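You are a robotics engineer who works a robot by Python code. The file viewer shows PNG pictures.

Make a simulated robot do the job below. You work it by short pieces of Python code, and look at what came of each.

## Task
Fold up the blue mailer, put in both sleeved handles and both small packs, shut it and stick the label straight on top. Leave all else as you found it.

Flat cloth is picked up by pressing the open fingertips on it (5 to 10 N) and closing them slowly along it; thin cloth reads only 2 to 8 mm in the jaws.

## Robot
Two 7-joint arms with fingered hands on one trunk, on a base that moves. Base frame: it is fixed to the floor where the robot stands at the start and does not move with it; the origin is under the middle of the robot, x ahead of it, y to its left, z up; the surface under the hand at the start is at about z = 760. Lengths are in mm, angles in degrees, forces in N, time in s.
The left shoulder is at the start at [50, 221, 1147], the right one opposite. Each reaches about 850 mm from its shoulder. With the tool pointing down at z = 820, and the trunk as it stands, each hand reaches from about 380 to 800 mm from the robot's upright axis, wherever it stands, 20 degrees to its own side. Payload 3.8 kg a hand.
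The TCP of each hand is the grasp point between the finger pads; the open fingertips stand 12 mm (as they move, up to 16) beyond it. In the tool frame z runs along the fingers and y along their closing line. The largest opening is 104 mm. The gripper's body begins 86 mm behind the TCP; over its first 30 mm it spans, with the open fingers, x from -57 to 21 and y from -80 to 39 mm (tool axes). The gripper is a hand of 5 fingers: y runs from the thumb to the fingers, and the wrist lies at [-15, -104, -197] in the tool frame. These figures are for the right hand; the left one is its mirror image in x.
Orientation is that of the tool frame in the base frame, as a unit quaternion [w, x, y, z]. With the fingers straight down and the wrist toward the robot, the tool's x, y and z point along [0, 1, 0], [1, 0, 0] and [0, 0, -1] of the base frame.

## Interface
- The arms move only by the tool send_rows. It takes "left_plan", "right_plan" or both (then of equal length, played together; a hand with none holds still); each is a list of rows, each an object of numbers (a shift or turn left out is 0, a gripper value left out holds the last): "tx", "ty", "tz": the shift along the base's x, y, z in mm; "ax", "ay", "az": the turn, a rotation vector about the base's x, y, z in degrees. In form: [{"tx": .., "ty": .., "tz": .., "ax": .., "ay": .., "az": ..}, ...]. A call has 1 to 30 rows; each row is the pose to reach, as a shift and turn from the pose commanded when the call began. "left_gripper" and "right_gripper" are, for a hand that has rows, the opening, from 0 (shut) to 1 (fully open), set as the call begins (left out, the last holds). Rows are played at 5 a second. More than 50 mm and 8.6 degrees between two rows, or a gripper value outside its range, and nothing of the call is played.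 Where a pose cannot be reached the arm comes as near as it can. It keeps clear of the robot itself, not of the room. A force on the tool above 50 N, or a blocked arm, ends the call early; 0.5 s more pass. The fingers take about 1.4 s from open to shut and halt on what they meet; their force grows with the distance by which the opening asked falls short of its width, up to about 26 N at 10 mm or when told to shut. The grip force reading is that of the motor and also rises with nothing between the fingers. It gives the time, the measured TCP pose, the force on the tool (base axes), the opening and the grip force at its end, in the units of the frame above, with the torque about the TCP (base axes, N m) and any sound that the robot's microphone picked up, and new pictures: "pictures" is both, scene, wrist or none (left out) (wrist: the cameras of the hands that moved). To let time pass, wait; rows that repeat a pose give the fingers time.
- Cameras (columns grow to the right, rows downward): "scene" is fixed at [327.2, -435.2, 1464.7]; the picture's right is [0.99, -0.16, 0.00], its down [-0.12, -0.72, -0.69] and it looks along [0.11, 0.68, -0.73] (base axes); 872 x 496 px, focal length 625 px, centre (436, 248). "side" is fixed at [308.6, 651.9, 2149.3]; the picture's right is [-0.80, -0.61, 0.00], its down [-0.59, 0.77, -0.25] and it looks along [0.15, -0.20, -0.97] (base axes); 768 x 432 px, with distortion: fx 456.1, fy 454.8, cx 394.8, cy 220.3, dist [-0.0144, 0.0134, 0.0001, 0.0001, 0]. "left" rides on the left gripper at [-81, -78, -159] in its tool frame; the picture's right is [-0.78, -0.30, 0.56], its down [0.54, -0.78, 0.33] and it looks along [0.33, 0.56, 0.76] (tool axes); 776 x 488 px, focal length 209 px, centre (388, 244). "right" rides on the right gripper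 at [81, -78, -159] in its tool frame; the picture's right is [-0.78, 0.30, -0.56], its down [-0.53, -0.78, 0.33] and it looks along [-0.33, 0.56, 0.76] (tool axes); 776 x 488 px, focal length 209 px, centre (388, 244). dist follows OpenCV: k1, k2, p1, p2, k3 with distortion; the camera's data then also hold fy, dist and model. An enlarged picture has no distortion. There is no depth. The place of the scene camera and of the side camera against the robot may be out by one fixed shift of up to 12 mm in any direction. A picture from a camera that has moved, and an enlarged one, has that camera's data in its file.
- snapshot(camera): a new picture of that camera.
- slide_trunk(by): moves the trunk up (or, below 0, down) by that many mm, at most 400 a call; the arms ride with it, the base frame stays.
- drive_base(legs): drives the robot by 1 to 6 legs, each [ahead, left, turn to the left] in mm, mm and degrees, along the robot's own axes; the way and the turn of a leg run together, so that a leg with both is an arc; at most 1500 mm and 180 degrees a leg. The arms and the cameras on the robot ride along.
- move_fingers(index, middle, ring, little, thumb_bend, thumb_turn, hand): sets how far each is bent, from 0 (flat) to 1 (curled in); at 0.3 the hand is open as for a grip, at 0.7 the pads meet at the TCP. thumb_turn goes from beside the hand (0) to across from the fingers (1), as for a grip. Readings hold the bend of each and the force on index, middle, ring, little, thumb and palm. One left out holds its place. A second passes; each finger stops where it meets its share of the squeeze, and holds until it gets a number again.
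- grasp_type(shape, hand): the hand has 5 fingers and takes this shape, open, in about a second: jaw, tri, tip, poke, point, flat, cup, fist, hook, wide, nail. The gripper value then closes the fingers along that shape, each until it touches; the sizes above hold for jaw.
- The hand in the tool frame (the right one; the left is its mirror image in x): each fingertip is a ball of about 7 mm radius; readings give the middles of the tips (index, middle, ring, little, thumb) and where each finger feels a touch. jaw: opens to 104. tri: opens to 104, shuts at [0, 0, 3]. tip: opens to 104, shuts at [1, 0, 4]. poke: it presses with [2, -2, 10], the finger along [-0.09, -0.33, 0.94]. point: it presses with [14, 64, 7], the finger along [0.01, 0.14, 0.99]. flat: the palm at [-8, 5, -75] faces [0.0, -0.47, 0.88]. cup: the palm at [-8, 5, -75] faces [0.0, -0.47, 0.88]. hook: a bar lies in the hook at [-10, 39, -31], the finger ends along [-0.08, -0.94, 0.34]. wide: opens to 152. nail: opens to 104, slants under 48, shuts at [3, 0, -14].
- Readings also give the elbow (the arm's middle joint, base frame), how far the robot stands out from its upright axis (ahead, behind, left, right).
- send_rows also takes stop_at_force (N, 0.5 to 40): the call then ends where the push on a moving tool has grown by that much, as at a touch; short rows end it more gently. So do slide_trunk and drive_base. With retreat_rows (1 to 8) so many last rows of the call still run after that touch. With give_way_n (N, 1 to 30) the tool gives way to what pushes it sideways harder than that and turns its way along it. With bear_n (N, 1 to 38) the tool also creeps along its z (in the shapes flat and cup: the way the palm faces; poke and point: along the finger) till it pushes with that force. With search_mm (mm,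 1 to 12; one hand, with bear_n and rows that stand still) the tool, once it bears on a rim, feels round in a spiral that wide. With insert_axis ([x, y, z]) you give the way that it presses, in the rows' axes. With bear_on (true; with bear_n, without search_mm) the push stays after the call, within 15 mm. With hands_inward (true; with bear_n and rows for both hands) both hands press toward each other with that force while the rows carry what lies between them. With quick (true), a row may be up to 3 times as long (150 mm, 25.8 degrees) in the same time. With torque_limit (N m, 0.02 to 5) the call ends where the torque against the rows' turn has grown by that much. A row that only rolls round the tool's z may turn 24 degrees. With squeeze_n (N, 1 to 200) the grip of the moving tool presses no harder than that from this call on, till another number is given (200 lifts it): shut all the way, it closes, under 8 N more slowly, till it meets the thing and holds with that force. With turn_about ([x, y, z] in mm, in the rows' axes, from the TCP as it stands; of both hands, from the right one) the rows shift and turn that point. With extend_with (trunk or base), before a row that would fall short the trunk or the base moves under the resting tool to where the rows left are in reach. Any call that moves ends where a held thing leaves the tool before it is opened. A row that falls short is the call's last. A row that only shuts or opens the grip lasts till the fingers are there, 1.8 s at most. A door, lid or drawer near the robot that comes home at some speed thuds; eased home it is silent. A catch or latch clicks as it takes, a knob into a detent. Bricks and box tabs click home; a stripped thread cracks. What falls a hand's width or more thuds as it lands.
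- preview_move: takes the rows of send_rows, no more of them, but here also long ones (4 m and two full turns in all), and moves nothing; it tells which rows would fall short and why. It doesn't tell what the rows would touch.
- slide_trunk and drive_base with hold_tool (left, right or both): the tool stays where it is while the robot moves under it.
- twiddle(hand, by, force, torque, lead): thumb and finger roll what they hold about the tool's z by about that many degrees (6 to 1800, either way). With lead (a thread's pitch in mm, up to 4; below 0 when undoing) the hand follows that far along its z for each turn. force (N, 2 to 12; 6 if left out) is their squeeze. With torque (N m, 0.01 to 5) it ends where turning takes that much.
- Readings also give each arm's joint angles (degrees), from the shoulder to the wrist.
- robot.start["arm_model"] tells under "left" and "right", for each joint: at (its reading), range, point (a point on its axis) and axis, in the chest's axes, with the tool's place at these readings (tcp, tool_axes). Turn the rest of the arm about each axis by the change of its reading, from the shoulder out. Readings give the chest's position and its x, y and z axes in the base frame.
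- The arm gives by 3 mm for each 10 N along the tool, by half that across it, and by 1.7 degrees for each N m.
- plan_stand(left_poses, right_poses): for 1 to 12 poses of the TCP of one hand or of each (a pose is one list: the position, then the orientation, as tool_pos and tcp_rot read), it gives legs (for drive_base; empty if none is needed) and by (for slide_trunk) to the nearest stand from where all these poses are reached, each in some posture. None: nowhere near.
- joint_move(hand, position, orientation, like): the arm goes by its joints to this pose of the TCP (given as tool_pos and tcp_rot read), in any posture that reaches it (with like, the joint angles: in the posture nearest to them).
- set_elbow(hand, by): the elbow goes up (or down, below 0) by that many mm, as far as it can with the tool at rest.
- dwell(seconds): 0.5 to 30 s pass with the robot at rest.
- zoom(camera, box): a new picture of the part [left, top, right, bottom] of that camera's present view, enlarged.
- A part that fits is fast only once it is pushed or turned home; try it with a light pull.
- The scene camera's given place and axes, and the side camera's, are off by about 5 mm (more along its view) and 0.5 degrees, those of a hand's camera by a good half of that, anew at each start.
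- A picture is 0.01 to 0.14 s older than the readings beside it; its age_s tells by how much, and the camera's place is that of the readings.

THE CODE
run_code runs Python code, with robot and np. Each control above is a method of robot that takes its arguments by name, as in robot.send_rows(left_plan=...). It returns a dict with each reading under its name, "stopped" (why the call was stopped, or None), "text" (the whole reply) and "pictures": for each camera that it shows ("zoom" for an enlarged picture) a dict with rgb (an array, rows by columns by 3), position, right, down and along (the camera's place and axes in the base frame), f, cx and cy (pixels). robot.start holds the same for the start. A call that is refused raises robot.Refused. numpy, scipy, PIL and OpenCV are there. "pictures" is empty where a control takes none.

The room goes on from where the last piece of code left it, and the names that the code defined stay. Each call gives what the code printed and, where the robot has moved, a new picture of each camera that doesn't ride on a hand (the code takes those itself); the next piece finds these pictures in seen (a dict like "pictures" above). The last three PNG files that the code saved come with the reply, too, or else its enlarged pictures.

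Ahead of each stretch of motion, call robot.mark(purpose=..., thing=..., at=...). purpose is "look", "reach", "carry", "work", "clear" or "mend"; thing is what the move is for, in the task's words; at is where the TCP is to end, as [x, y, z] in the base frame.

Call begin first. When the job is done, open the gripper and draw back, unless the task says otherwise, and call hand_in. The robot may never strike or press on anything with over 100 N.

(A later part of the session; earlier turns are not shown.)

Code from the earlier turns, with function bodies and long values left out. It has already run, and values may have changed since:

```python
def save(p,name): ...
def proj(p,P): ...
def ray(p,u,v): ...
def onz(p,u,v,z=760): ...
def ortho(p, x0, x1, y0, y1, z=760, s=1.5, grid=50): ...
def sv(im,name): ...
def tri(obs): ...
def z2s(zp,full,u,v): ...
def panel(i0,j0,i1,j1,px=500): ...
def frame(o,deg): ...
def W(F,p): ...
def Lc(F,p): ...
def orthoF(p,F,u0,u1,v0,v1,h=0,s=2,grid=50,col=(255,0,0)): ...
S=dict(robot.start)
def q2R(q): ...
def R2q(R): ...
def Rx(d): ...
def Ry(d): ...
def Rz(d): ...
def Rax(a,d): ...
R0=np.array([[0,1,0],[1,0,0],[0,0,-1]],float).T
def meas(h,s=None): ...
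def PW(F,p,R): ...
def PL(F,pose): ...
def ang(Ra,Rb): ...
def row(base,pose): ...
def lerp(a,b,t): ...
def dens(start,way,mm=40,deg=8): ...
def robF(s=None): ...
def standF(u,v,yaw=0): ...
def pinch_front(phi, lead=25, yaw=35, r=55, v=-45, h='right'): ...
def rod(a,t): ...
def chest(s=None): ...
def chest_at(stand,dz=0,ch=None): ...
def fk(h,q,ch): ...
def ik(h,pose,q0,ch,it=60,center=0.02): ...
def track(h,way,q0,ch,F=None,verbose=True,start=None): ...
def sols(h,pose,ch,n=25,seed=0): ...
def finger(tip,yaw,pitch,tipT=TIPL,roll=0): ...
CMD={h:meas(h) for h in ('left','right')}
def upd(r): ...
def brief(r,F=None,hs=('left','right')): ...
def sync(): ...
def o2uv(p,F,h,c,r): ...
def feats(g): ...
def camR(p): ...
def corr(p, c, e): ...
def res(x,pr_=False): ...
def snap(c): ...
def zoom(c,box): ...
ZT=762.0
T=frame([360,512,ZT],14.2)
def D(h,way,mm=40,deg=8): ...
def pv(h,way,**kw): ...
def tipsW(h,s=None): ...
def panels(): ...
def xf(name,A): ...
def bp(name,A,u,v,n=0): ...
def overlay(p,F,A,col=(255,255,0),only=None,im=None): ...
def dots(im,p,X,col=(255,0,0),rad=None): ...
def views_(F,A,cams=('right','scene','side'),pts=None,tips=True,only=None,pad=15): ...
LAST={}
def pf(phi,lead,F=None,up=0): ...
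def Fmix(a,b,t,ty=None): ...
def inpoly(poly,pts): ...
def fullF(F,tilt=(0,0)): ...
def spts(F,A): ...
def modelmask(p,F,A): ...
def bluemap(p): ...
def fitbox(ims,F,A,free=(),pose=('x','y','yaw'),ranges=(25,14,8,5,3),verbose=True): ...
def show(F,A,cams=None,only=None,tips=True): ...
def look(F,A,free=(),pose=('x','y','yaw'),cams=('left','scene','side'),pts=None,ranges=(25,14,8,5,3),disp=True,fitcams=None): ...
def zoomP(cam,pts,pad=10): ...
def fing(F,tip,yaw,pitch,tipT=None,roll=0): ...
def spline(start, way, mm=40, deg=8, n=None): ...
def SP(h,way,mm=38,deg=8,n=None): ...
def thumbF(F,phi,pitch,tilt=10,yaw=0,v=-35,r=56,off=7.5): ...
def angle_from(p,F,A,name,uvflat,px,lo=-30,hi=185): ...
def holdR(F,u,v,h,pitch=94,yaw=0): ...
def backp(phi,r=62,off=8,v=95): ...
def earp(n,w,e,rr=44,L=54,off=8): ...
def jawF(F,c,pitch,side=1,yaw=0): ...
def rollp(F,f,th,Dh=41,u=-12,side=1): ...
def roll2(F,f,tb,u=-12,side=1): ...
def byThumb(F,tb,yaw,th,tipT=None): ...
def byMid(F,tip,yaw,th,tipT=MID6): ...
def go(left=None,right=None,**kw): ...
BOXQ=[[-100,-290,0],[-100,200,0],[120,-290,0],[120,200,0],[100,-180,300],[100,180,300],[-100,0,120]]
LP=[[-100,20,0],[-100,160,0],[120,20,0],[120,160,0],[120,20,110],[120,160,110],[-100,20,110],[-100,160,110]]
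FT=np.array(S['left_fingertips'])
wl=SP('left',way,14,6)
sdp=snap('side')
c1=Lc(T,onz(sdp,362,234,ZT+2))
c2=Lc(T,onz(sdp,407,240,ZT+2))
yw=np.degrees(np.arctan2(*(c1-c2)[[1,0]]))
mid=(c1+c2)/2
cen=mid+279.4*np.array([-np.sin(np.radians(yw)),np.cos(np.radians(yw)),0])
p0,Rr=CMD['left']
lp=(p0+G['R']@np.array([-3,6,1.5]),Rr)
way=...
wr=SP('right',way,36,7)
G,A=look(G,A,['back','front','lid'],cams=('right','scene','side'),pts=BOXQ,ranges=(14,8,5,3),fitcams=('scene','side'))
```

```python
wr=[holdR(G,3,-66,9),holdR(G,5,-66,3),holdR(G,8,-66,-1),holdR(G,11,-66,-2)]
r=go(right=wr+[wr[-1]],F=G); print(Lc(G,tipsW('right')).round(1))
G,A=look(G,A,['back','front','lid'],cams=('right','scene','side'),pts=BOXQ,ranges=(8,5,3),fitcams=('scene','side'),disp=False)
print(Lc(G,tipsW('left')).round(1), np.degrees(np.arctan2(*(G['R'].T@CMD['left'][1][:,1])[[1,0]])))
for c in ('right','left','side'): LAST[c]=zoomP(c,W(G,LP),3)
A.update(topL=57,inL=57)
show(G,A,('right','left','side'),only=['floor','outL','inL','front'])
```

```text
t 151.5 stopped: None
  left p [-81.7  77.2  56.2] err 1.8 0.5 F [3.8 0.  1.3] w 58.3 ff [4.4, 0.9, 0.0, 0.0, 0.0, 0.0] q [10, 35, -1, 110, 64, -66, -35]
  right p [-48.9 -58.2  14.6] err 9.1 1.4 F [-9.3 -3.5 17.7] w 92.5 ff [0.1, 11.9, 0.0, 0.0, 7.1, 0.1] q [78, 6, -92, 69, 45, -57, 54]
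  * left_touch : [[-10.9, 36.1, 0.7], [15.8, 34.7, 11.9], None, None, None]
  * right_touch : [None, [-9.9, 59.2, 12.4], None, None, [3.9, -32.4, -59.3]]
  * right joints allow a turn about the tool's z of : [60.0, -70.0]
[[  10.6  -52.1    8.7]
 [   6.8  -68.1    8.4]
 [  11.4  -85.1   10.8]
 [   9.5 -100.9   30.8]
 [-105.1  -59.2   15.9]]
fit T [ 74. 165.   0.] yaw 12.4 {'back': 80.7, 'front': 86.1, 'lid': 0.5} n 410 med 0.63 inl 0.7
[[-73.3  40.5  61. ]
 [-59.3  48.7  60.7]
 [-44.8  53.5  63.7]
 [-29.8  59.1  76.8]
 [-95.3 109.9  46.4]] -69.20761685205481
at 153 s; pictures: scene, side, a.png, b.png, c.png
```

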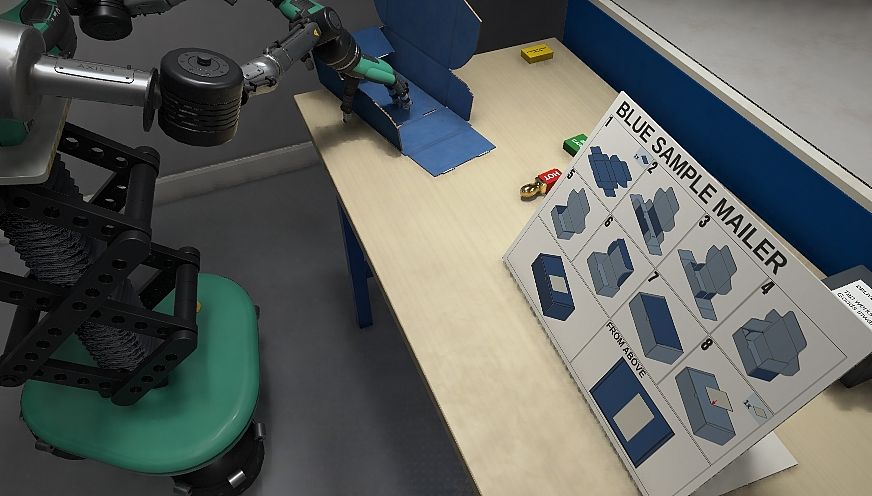

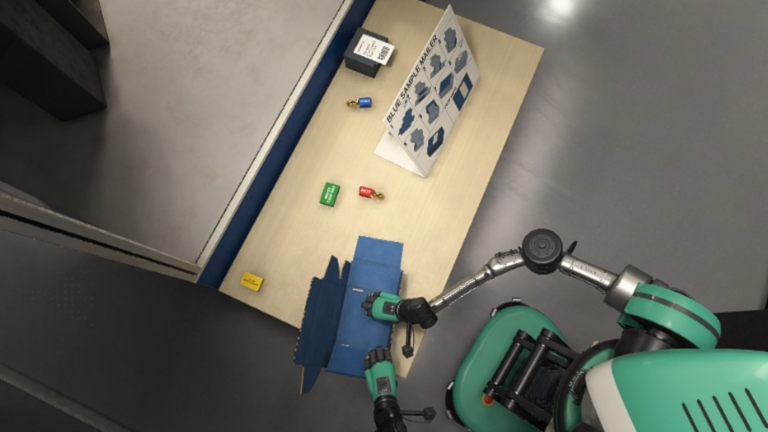

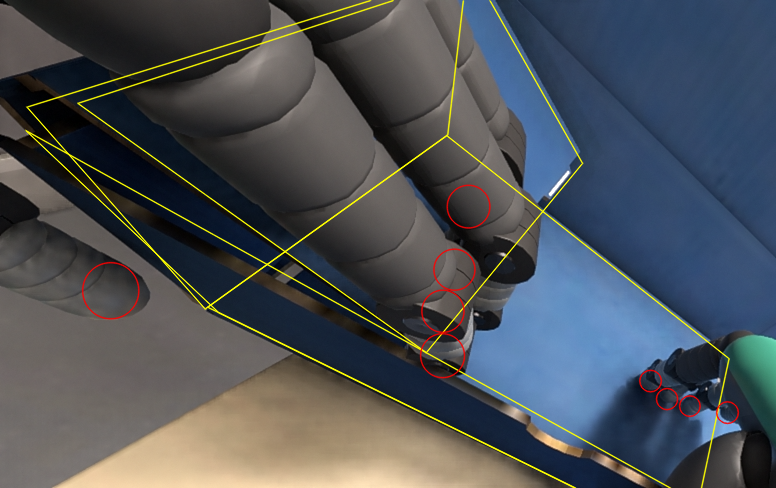

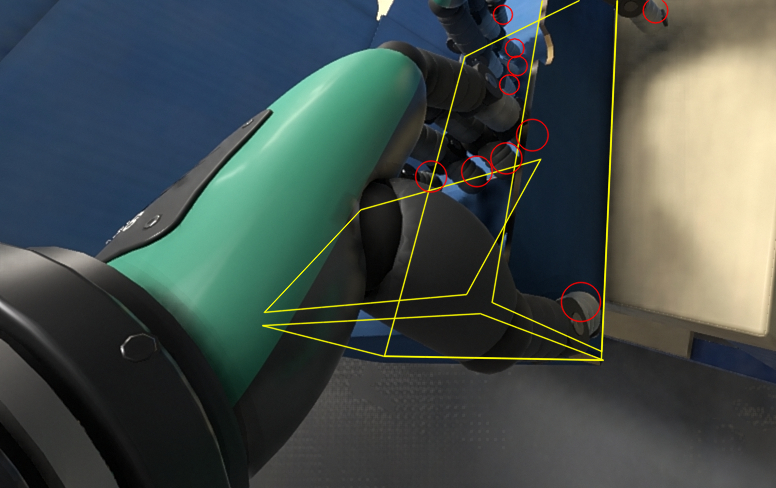

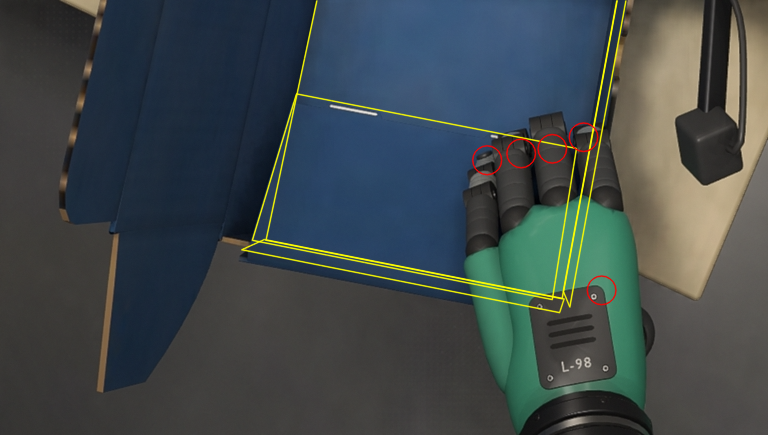

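```python
MIDL=np.array([11.3,36,4.])
def byMidL(F,tip,yaw,th,tipT=None):
    R=Rz(yaw)@Ry(th-90)@R0
    return PW(F,np.array(tip,float)-R@(MIDL if tipT is None else tipT),R)
print(S['left_bend'],S['left_fingertips'])
a=byMidL(G,[-48,59,63],-64,78)
r=go(left=[lerp(CMD['left'],a,0.5),a],F=G); print(Lc(G,tipsW('left')).round(1))
r=upd(robot.move_fingers(thumb_bend=0.24,hand='left')); print(S['left_bend'],Lc(G,tipsW('left')).round(1),S['left_finger forces'])
way=[byMidL(G,[-38,59,63],-76,80),byMidL(G,[-12,60,61],-90,82)]
FT=np.array(S['left_fingertips'])
for p,R in way: print(Lc(G,p+FT@R.T).round().tolist())
pv('left',way)
for c in ('right','left','side'): LAST[c]=zoomP(c,W(G,LP),3)
show(G,A,('right','left','side'),only=['floor','outL','inL','front'])
```

```text
[0.47, 0.48, 0.48, 0.47, 0.48, 1.0] [[-4.2, 37.5, 3.5], [11.8, 34.9, 3.3], [27.0, 36.2, 0.5], [43.1, 39.2, -12.2], [0.1, -36.6, 1.8]]
t 155.9 stopped: None
  left p [-75.9  87.7  59. ] err 2.3 0.3 F [-0.4 -1.3  2.7] w 57.9 ff [0.0, 1.7, 0.1, 0.0, 0.1, 0.1] q [9, 35, 0, 112, 61, -66, -30]
  right p [-53.  -57.8  14.9] err 8.9 1.4 F [-4.   1.1 14.3] w 93.1 ff [0.1, 12.5, 0.1, 0.1, 2.2, 0.1] q [78, 6, -92, 69, 45, -57, 54]
  * left_touch : [None, [15.5, 35.9, 11.0], None, None, None]
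  * right_touch : [None, [-10.2, 62.4, 10.9], None, None, [7.5, -32.3, -58.7]]
  * left joints allow a turn about the tool's z of : [170.0, -140.0]
[[-67.4  53.5  62.2]
 [-51.   59.2  63.5]
 [-36.1  67.4  65.9]
 [-21.5  74.1  78.9]
 [-91.2 119.7  49.8]]
[0.48, 0.47, 0.48, 0.47, 0.36, 1.0] [[-66.2  53.5  62.2]
 [-50.8  59.3  63.4]
 [-36.   67.4  65.8]
 [-21.3  74.1  78.8]
 [-98.5 146.5  46.7]] [0.0, 1.7, 0.0, 0.0, 0.0, 0.1]
[[-55.0, 56.0, 63.0], [-39.0, 58.0, 64.0], [-23.0, 63.0, 66.0], [-7.0, 66.0, 80.0], [-68.0, 154.0, 50.0]]
[[-30.0, 61.0, 61.0], [-13.0, 60.0, 62.0], [4.0, 60.0, 64.0], [20.0, 59.0, 77.0], [-18.0, 160.0, 52.0]]
every row is in reach
at 157 s; pictures: scene, side, a.png, b.png, c.png
```

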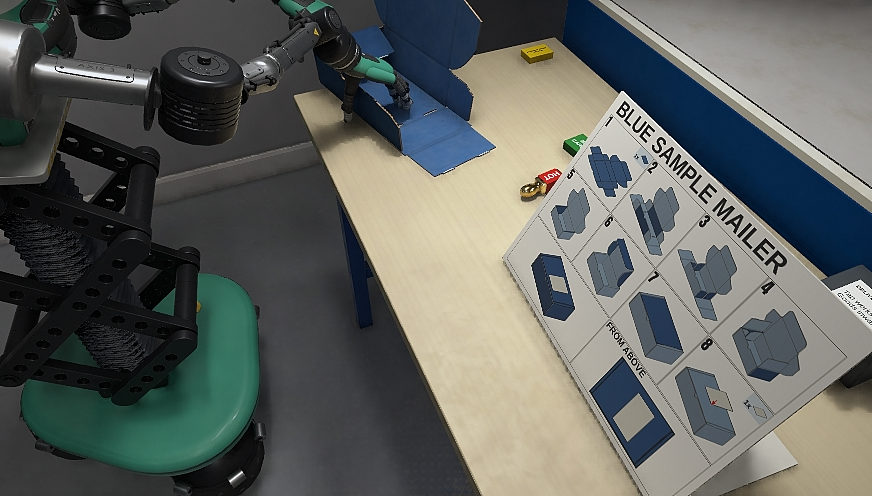

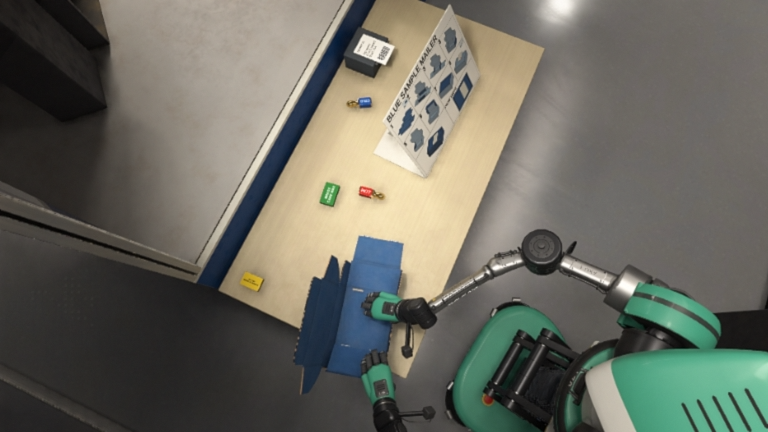

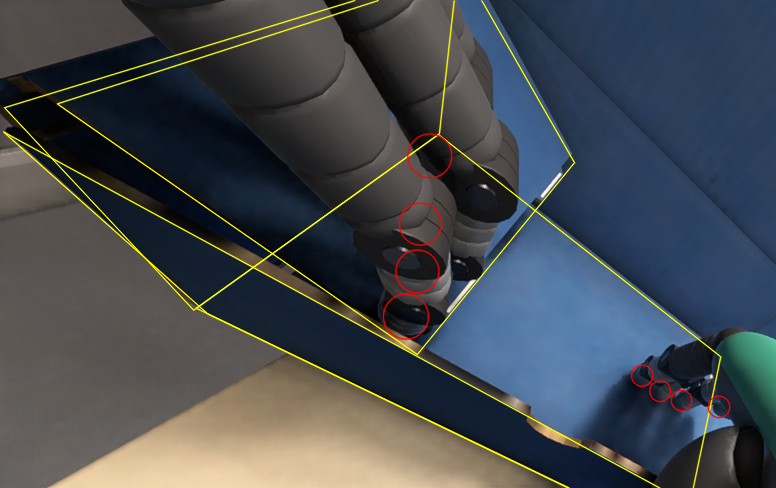

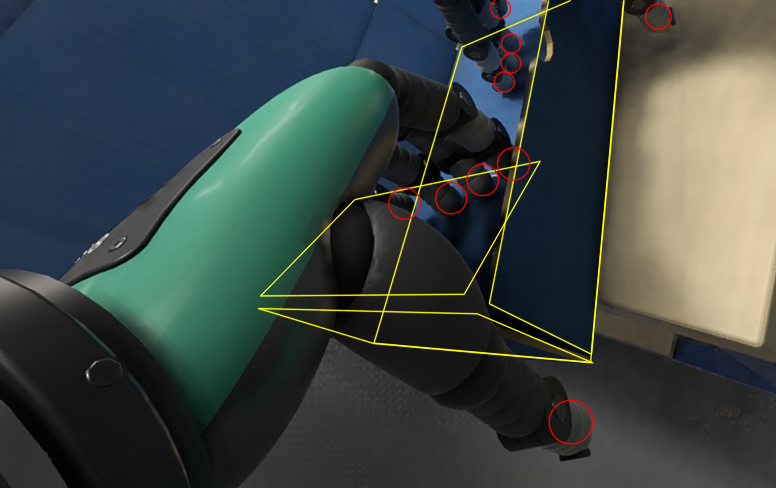

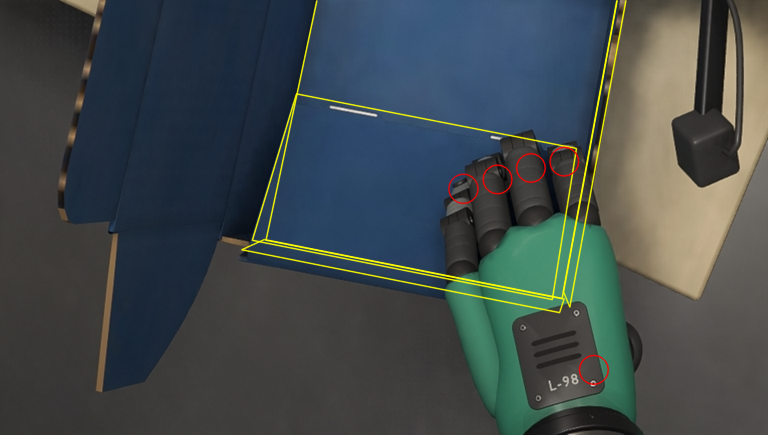

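```python
wl=SP('left',way,12,5)
r=go(left=wl,F=G); print(Lc(G,tipsW('left')).round(1))
a=byMidL(G,[-11,61,56],-90,84)
r=go(left=[lerp(CMD['left'],a,0.5),a,a,a],left_gripper=0.53,F=G); print(Lc(G,tipsW('left')).round(1),S['left_fingertips'])
G,A=look(G,A,['back','front','lid'],cams=('right','scene','side'),pts=BOXQ,ranges=(8,5,3),fitcams=('scene','side'),disp=False)
for c in ('right','left','side'): LAST[c]=zoomP(c,W(G,LP),3)
A.update(topL=60,inL=60)
show(G,A,('right','left','side'),only=['floor','outL','inL','front'])
```

```text
t 161.9 stopped: None
  left p [-24.7  97.3  58.5] err 2.3 0.5 F [-0.6 -1.3  2.5] w 85.4 ff [0.3, 1.3, 0.1, 0.0, 0.0, 0.0] q [34, 36, -10, 84, 78, -82, -61]
  right p [-53.  -57.9  15.1] err 9.1 1.6 F [-3.9 -1.2 14.4] w 92.9 ff [0.0, 13.2, 0.1, 0.0, 1.6, 0.0] q [78, 6, -92, 69, 45, -57, 55]
  * left_touch : [[-5.7, 32.3, 8.6], [9.2, 34.8, 10.6], None, None, None]
  * right_touch : [None, [-9.9, 62.4, 11.8], None, None, [7.6, -31.3, -58.5]]
  * left joints allow a turn about the tool's z of : [120.0, -200.0]
[[-30.3  60.6  59.1]
 [-14.2  60.8  60.2]
 [  2.1  61.2  62.8]
 [ 18.2  59.8  75.8]
 [-19.4 160.7  50.7]]
t 163.2 stopped: None
  left p [-25.2  96.4  55.1] err 3.2 0.5 F [ 0.4 -2.5  1. ] w 50.3 ff [1.5, 0.6, 0.1, 0.1, 0.0, 0.0] q [34, 36, -11, 83, 76, -83, -60]
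  right p [-53.  -57.8  14.8] err 8.8 1.5 F [-4.2  0.5 14.3] w 92.1 ff [0.1, 12.8, 0.0, 0.1, 1.8, 0.0] q [78, 6, -92, 69, 45, -57, 54]
  * left_mean force : [0.65, -1.71, 1.49]
  * left_touch : [[-5.2, 26.2, 7.6], [9.0, 28.9, 10.4], None, None, None]
  * right_mean force : [-3.67, -1.2, 14.23]
  * right_touch : [None, [-10.5, 61.5, 11.3], None, None, [8.3, -31.0, -59.9]]
  * left joints allow a turn about the tool's z of : [120.0, -200.0]
[[-31.4  66.   53.4]
 [-13.8  65.5  54. ]
 [  1.8  69.6  58.1]
 [ 17.7  68.7  70.1]
 [-25.9 130.8  49. ]] [[-6.0, 30.1, 4.7], [11.6, 30.6, 4.1], [27.2, 26.8, -0.4], [43.1, 28.8, -12.2], [-0.9, -34.8, 2.7]]
fit T [ 74.6 166.    0. ] yaw 12.9 {'back': 80.3, 'front': 88.0, 'lid': 0.7} n 474 med 0.74 inl 0.66
at 165 s; pictures: scene, side, a.png, b.png, c.png
```

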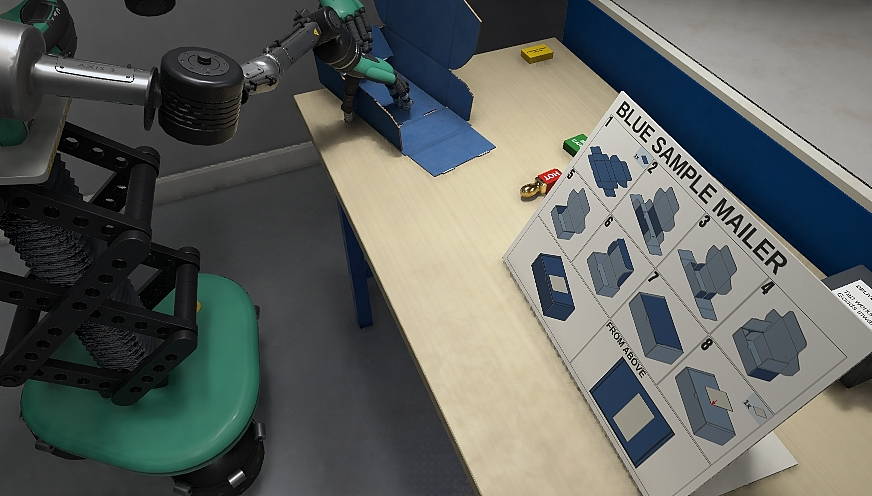

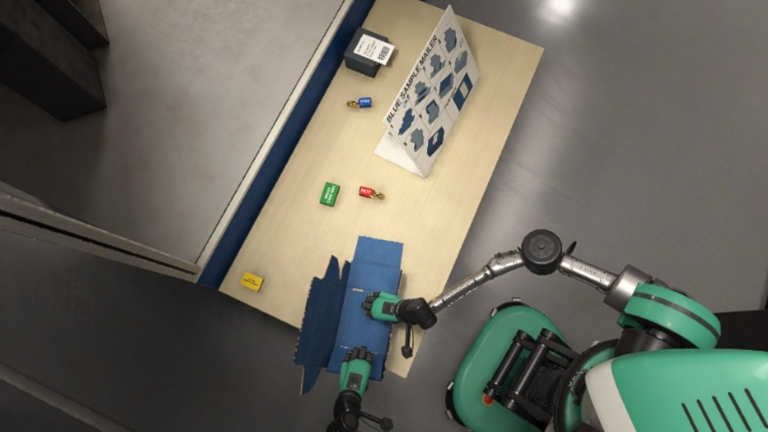

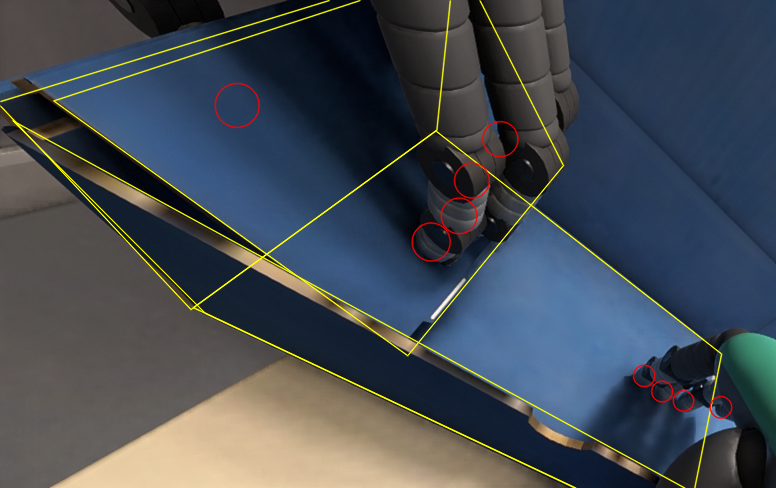

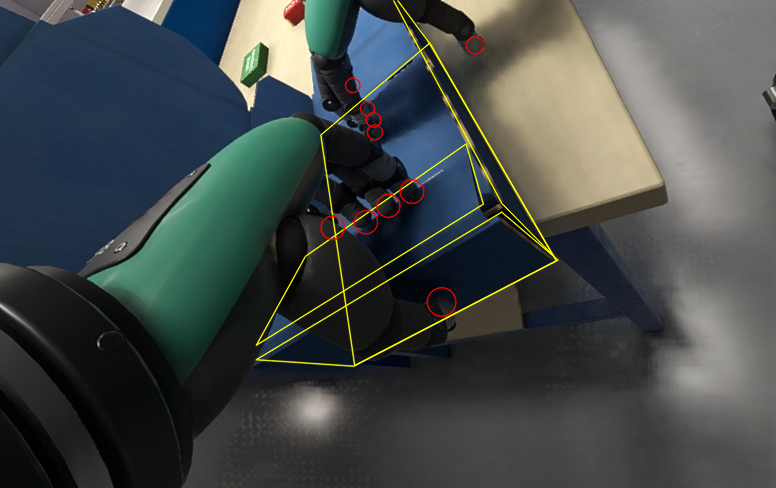

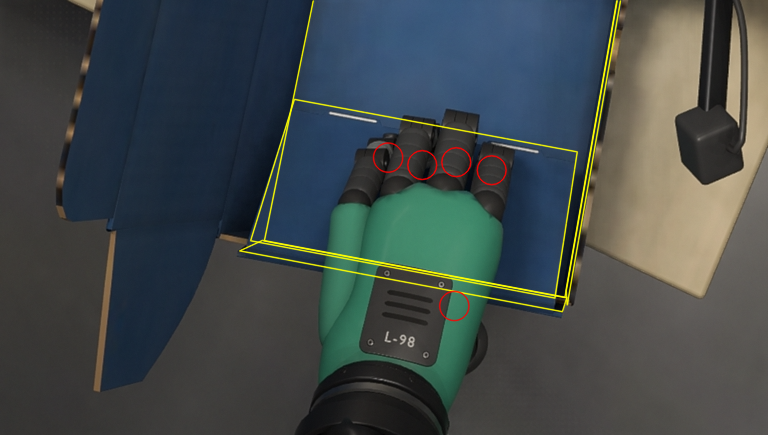

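```python
for f,tb in (((77,44),(129,42)),((91,34),(129,35))):
    ps,gr,th=roll2(G,f,tb,u=-18); print(round(gr,2),round(th))
    r=go(left=[lerp(CMD['left'],ps,0.6),ps,ps],left_gripper=gr,F=G); print(Lc(G,tipsW('left')).round(1))
    if r['stopped'] or np.linalg.norm(r['left_force'])>12: break
G,A=look(G,A,['back','front','lid'],cams=('right','scene','side'),pts=BOXQ,ranges=(8,5,3),fitcams=('scene','side'),disp=False)
for c in ('right','left','side'): LAST[c]=zoomP(c,W(G,LP),3)
A.update(topL=79,inL=79)
show(G,A,('right','left','side'),only=['floor','outL','inL','front'])
```

```text
0.35 85
t 167.8 stopped: None
  left p [-20.3 103.8  45.7] err 2.3 0.5 F [-2.1 -2.4  1.9] w 46.3 ff [1.7, 1.2, 1.7, 0.0, 1.4, 0.1] q [34, 37, -12, 82, 76, -82, -61]
  right p [-54.6 -58.2  14.5] err 8.5 1.5 F [-3.4  1.3 13.4] w 92.0 ff [0.0, 12.2, 0.1, 0.1, 1.7, 0.1] q [78, 6, -92, 69, 45, -57, 55]
  * left_touch : [[-5.6, 28.1, 7.0], [11.1, 30.2, 8.6], [27.6, 26.2, 3.6], None, [-0.1, -18.2, 3.1]]
  * right_touch : [None, [-9.8, 61.8, 11.3], None, None, [7.9, -31.1, -60.5]]
  * left joints allow a turn about the tool's z of : [120.0, -260.0]
[[-26.5  70.3  44.4]
 [ -9.4  69.5  44.9]
 [  7.2  73.8  48.9]
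 [ 22.1  74.8  59.7]
 [-19.9 126.8  41. ]]
0.21 88
t 168.9 stopped: None
  left p [-19.5 106.8  42.9] err 6.8 0.9 F [-2.8 -7.6 11.8] w 44.3 ff [4.9, 5.7, 3.2, 0.1, 0.4, 0.0] q [35, 37, -13, 82, 74, -83, -61]
  right p [-55.2 -59.6  14.5] err 8.8 1.5 F [-3.3  1.6 13.7] w 92.8 ff [0.1, 12.8, 0.0, 0.0, 0.9, 0.0] q [78, 6, -92, 68, 45, -57, 54]
  * left_touch : [[-6.6, 29.7, 6.9], [9.8, 32.0, 10.9], [26.6, 26.4, 3.0], None, [-0.2, -15.6, 1.7]]
  * right_touch : [None, [-9.7, 62.7, 11.0], None, None, [7.5, -30.4, -60.4]]
  * left joints allow a turn about the tool's z of : [120.0, -260.0]
[[-25.   73.2  40.4]
 [ -8.7  72.5  41. ]
 [  7.9  76.7  45.2]
 [ 22.2  78.1  56.3]
 [-19.1 128.8  40. ]]
fit T [ 74.8 166.4   0. ] yaw 12.9 {'back': 80.8, 'front': 87.2, 'lid': 0.8} n 459 med 0.76 inl 0.64
at 170 s; pictures: scene, side, a.png, b.png, c.png
```

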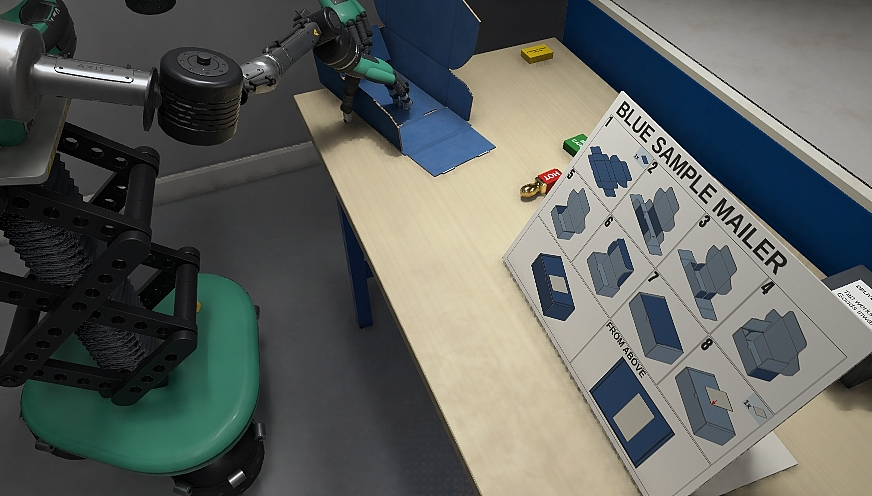

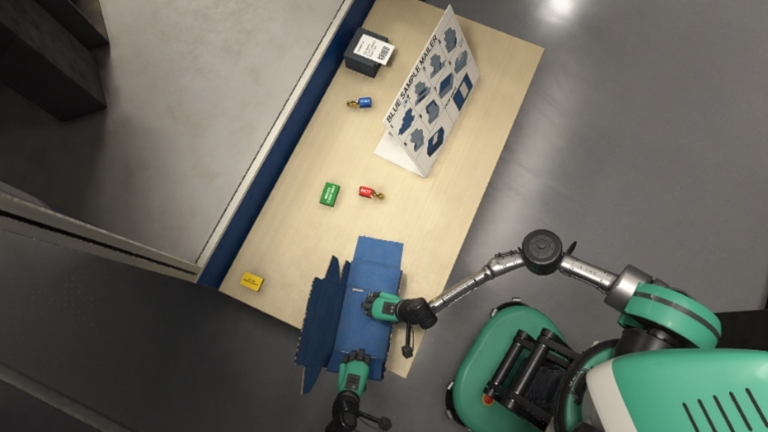

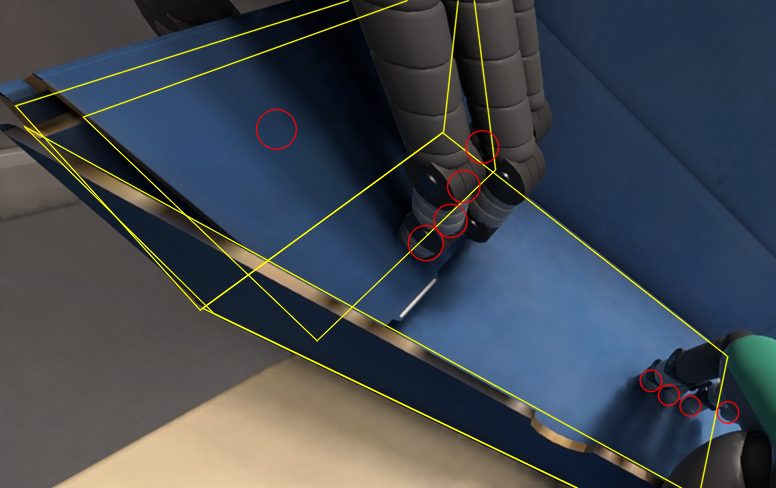

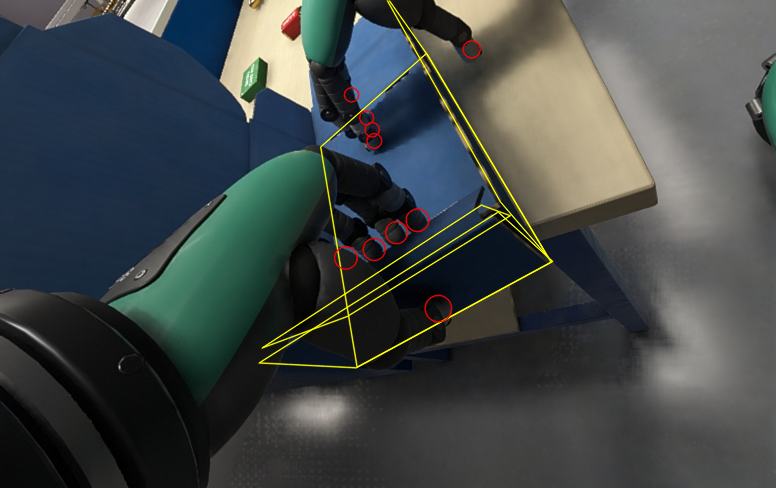

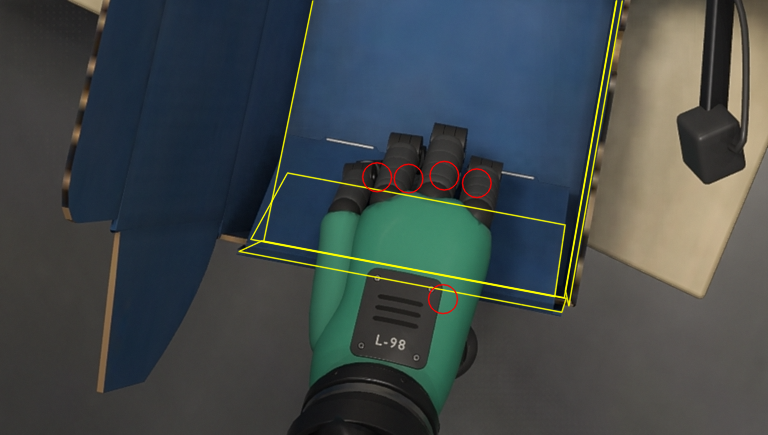

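```python
TIPR=np.array([11.4,98.4,-26.5])
G4=frame(W(T,[0,75,0]),T['deg']-28)
Lloc=PL(G,meas('left')); print(Lloc[0])
ch=chest()
print('left'); track('left',[PW(Fmix(G,G4,t),*Lloc) for t in (0.33,0.66,1)],S['left_joint angles'],ch)
Rloc=(np.array([-79,-75,50.]),R0)
def fingR(F,tip,yaw,pitch): return fing(F,tip,yaw,pitch,TIPR)
way=[PW(Fmix(G,G4,t),*Rloc) for t in (0,0.5,1)]
way+=[fingR(G4,[-100,-175,45],84,14),fingR(G4,[-70,-68,54],97,18),fingR(G4,[0,-205,52],90,18),fingR(G4,[100,-172,52],92,18),fingR(G4,[72,-68,54],80,18),PW(G4,[-35,-112,68],R0)]
print('right'); track('right',way,S['right_joint angles'],ch);
```

```text
[-19.75542105 106.4688472   42.9       ]
left
[ 43  37 -22  74  81 -86 -72] err 0 0 worst 0 elbow [-270.  437.  204.] wrist [ 47. 357. 235.]
[ 53  34 -33  65  86 -90 -82] err 0 0 worst 0 elbow [-241.  415.  224.] wrist [ 74. 321. 235.]
[ 62  28 -43  54  89 -94 -94] err 0 0 worst 0 elbow [-212.  379.  246.] wrist [ 99. 272. 235.]
right
[ 78  15 -88  83  42 -61  55] err 0 0 worst 0 elbow [-277. -226.  287.] wrist [-84.  38. 247.]
[ 74  19 -87  99  30 -82  81] err 0 0 worst 0 elbow [-293. -243.  266.] wrist [-156.   56.  247.]
[  71   17  -89  107   28 -101  103] err 0 0 worst 0 elbow [-295. -235.  254.] wrist [-204.   82.  247.]
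[  84   75 -118  121  109  -11  -53] err 0 0 worst 0 elbow [-491. -420.  345.] wrist [-282. -245.  162.]
[ 75  51 -95 102 105 -32 -48] err 0 0 worst 0 elbow [-389. -372.  302.] wrist [-151. -176.  187.]
[ 58  68 -75  99 118 -41 -68] err 0 0 worst 0 elbow [-476. -407.  301.] wrist [-181. -321.  185.]
[ 61  46 -63  67 113 -59 -75] err 0 0 worst 0 elbow [-390. -353.  259.] wrist [ -69. -342.  185.]
[ 59  43 -68  85  90 -41 -38] err 0 0 worst 0 elbow [-386. -343.  247.] wrist [ -89. -216.  187.]
[  56   22  -68  109   15 -103   84] err 0 0 worst 0 elbow [-341. -253.  202.] wrist [-183.   28.  265.]
at 170 s; pictures: none, as the robot has not moved
```

```python
pm,Rm=meas('left')
lp=(pm+G['R']@np.array([0,-1,0.5]),CMD['left'][1])
r=go(left=[lp,lp],left_gripper=0.3,squeeze_n=5,F=G); print(Lc(G,tipsW('left')).round(1))
rp=PW(G,[-80,-72,50],R0)
wr=SP('right',[PW(G,[-62,-62,34],Ry(2)@R0),rp],14,5)
robot.mark(purpose='reach',thing='front wall of the blue mailer',at=rp[0].round().tolist())
r=go(right=wr,right_gripper=0.45,F=G)
r=go(right=[rp],right_gripper=0.0,squeeze_n=16,F=G)
G,A=look(G,A,['back','front','lid'],cams=('right','scene','side'),pts=BOXQ,ranges=(8,5,3),fitcams=('scene','side'),disp=False)
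print(Lc(G,tipsW('left')).round(1))
```

```text
t 173.2 stopped: None
  left p [-20.9 105.   43.7] err 1.3 0.1 F [ 1.5 -3.4  2.5] w 42.5 ff [2.6, 2.3, 0.6, 0.0, 1.6, 0.0] q [35, 37, -13, 82, 74, -83, -59]
  right p [-53.5 -58.7  14.7] err 8.8 1.6 F [-2.2  1.1 13.5] w 91.4 ff [0.0, 12.6, 0.0, 0.1, 1.5, 0.1] q [78, 6, -92, 69, 45, -56, 54]
  * left_touch : [[-5.7, 27.8, 6.5], [10.6, 29.6, 9.0], [26.8, 24.9, 3.7], None, [-0.7, -16.3, 2.7]]
  * right_touch : [None, [-10.4, 60.0, 11.0], None, None, [8.5, -31.7, -61.0]]
  * left joints allow a turn about the tool's z of : [120.0, -260.0]
[[-26.7  73.6  40.9]
 [ -9.5  72.   40.8]
 [  6.8  75.2  45.4]
 [ 21.1  76.6  56.4]
 [-20.4 128.2  39.6]]
t 175.4 stopped: None
  left p [-20.3 105.2  43.2] err 0.7 0.4 F [-0.4 -0.6  3.6] w 43.2 ff [2.7, 2.0, 0.3, 0.0, 1.8, 0.1] q [35, 37, -13, 82, 74, -83, -59]
  right p [-80.8 -73.4  48.6] err 2.1 0.5 F [ 0.5 -0.6 -0.1] w 46.2 ff [0.0, 0.0, 0.0, 0.0, 0.0, 0.0] q [81, 15, -91, 84, 44, -59, 57]
  * left_touch : [[-5.9, 27.1, 7.3], [11.2, 29.2, 8.7], [26.8, 25.0, 4.0], None, [0.6, -17.3, 1.9]]
  * right joints allow a turn about the tool's z of : [90.0, -90.0]
t 178.1 stopped: None
  left p [-20.2 104.7  43.5] err 0.9 0.3 F [ 1.1 -0.5  4.6] w 43.1 ff [2.5, 1.8, 0.5, 0.1, 2.3, 0.0] q [35, 37, -13, 82, 74, -83, -59]
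  right p [-80.2 -74.2  48.2] err 2.9 0.4 F [-0.1 -0.6  0. ] w 0.1 ff [9.7, 2.3, 2.9, 0.1, 15.5, 0.0] q [81, 15, -91, 84, 43, -59, 57]
  * left_mean force : [0.41, -0.91, 4.12]
  * left_touch : [[-5.7, 26.8, 7.3], [11.8, 28.2, 8.8], [26.6, 24.7, 3.8], None, [-0.7, -17.1, 1.7]]
  * right_mean force : [-0.09, -0.18, 0.14]
  * right_touch : [[9.1, -0.7, 4.9], [-10.3, -1.9, 3.9], [-27.4, -2.1, 0.7], None, [1.0, -4.3, 2.4]]
  * right joints allow a turn about the tool's z of : [90.0, -90.0]
fit T [ 75.  167.6   0. ] yaw 12.6 {'back': 81.4, 'front': 82.5, 'lid': 0.2} n 377 med 0.57 inl 0.77
[[-27.1  71.8  40.4]
 [-10.   71.7  40.5]
 [  6.6  73.6  45.1]
 [ 20.9  75.1  56.1]
 [-21.4 126.   40.8]]
at 178 s; pictures: scene, side, 469_zoom.png, 471_zoom.png, 473_zoom.png
```

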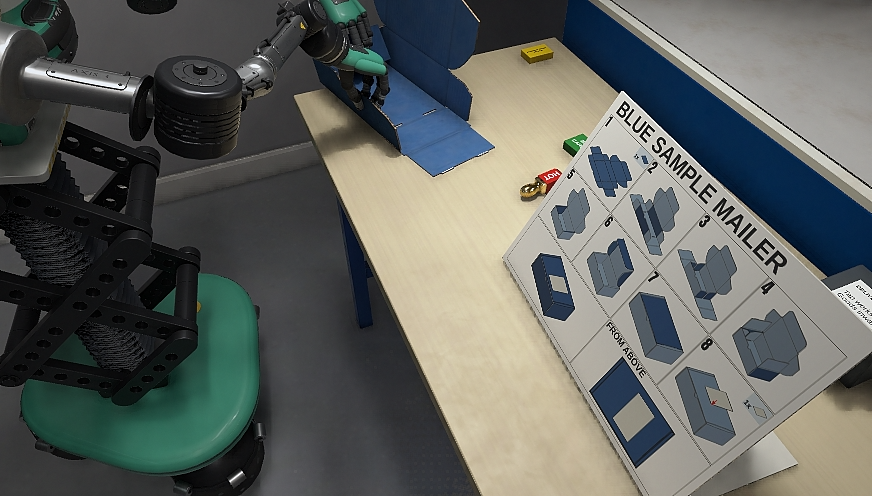

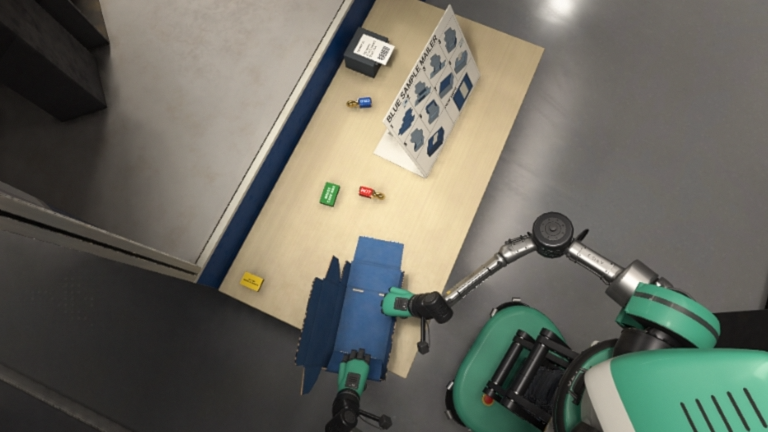

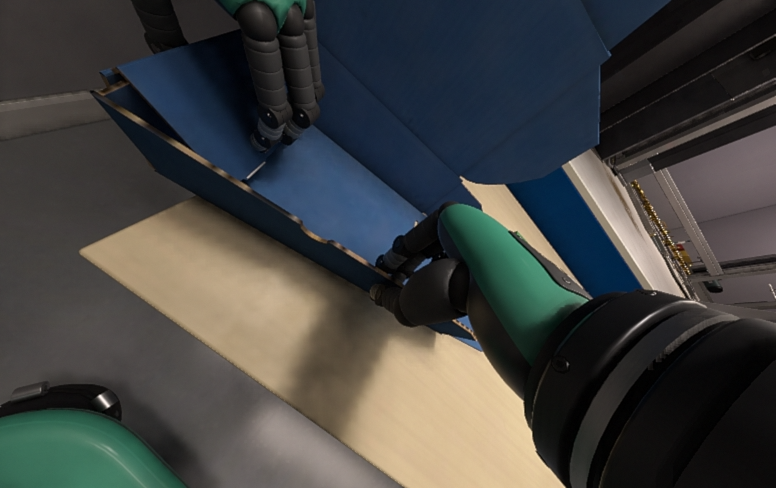

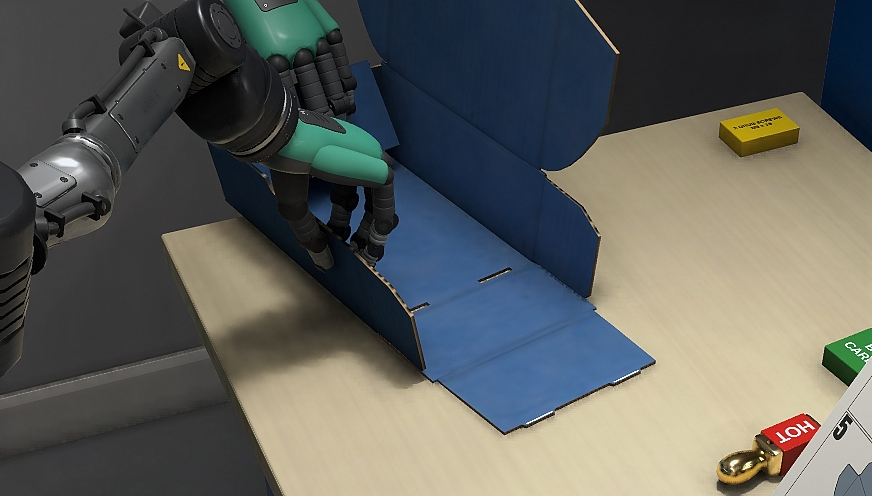

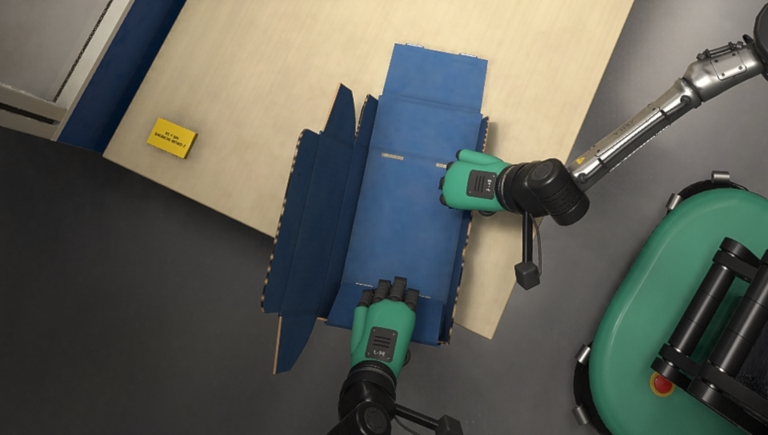

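```python
Ll=PL(G,CMD['left']); Rl=PL(G,CMD['right'])
ts=0.5-0.5*np.cos(np.pi*np.linspace(0,1,17)[1:])
def up(ps,d): return (ps[0]+[0,0,d],ps[1])
wl=[up(PW(Fmix(G,G4,t),*Ll),1.0*(t<1)) for t in ts]; wr=[up(PW(Fmix(G,G4,t),*Rl),1.0*(t<1)) for t in ts]
print(robot.preview_move(left_plan=[row(CMD['left'],p) for p in wl],right_plan=[row(CMD['right'],p) for p in wr])['text'].split('\n')[0])
robot.mark(purpose='carry',thing='blue mailer',at=wr[-1][0].round().tolist())
r=go(left=wl+[wl[-1]],right=wr+[wr[-1]],F=G4)
G,A=look(G4,A,['back','front','lid'],cams=('right','scene','side'),pts=BOXQ,ranges=(20,14,8,5,3),fitcams=('scene','side'))
print(Lc(G,tipsW('left')).round(1))
```

```text
every row is in reach
t 181.7 stopped: None
  left p [-21.8 103.7  41.9] err 1.9 0.8 F [-0.5  0.4  5.1] w 41.6 ff [2.4, 1.0, 0.7, 0.0, 3.5, 0.1] q [56, 23, -29, 58, 75, -100, -92]
  right p [-79.9 -75.4  49.5] err 1.9 0.4 F [ 0.8  0.7 -0.5] w 0.1 ff [9.9, 2.8, 3.2, 0.3, 15.9, 0.0] q [73, 18, -90, 107, 30, -99, 104]
  * left_touch : [[-5.9, 25.5, 7.6], [10.7, 25.1, 7.1], [27.1, 21.3, 4.0], None, [0.2, -17.4, 2.0]]
  * right_touch : [[7.1, -1.1, 4.6], [-11.4, -1.0, 3.2], [-27.0, -2.0, 1.7], None, [0.7, -5.2, 2.2]]
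  * left joints allow a turn about the tool's z of : [40.0, -220.0]
  * right joints allow a turn about the tool's z of : [80.0, -250.0]
fit T [-0.5 76.1  0. ] yaw -27.6 {'back': 79.6, 'front': 83.0, 'lid': 2.9} n 489 med 0.78 inl 0.57
[[-26.4  72.5  38.5]
 [ -9.3  73.8  39.7]
 [  6.4  76.3  43. ]
 [ 20.9  76.   55. ]
 [-20.3 125.9  39.3]]
at 182 s; pictures: scene, side, a.png, b.png, c.png
```

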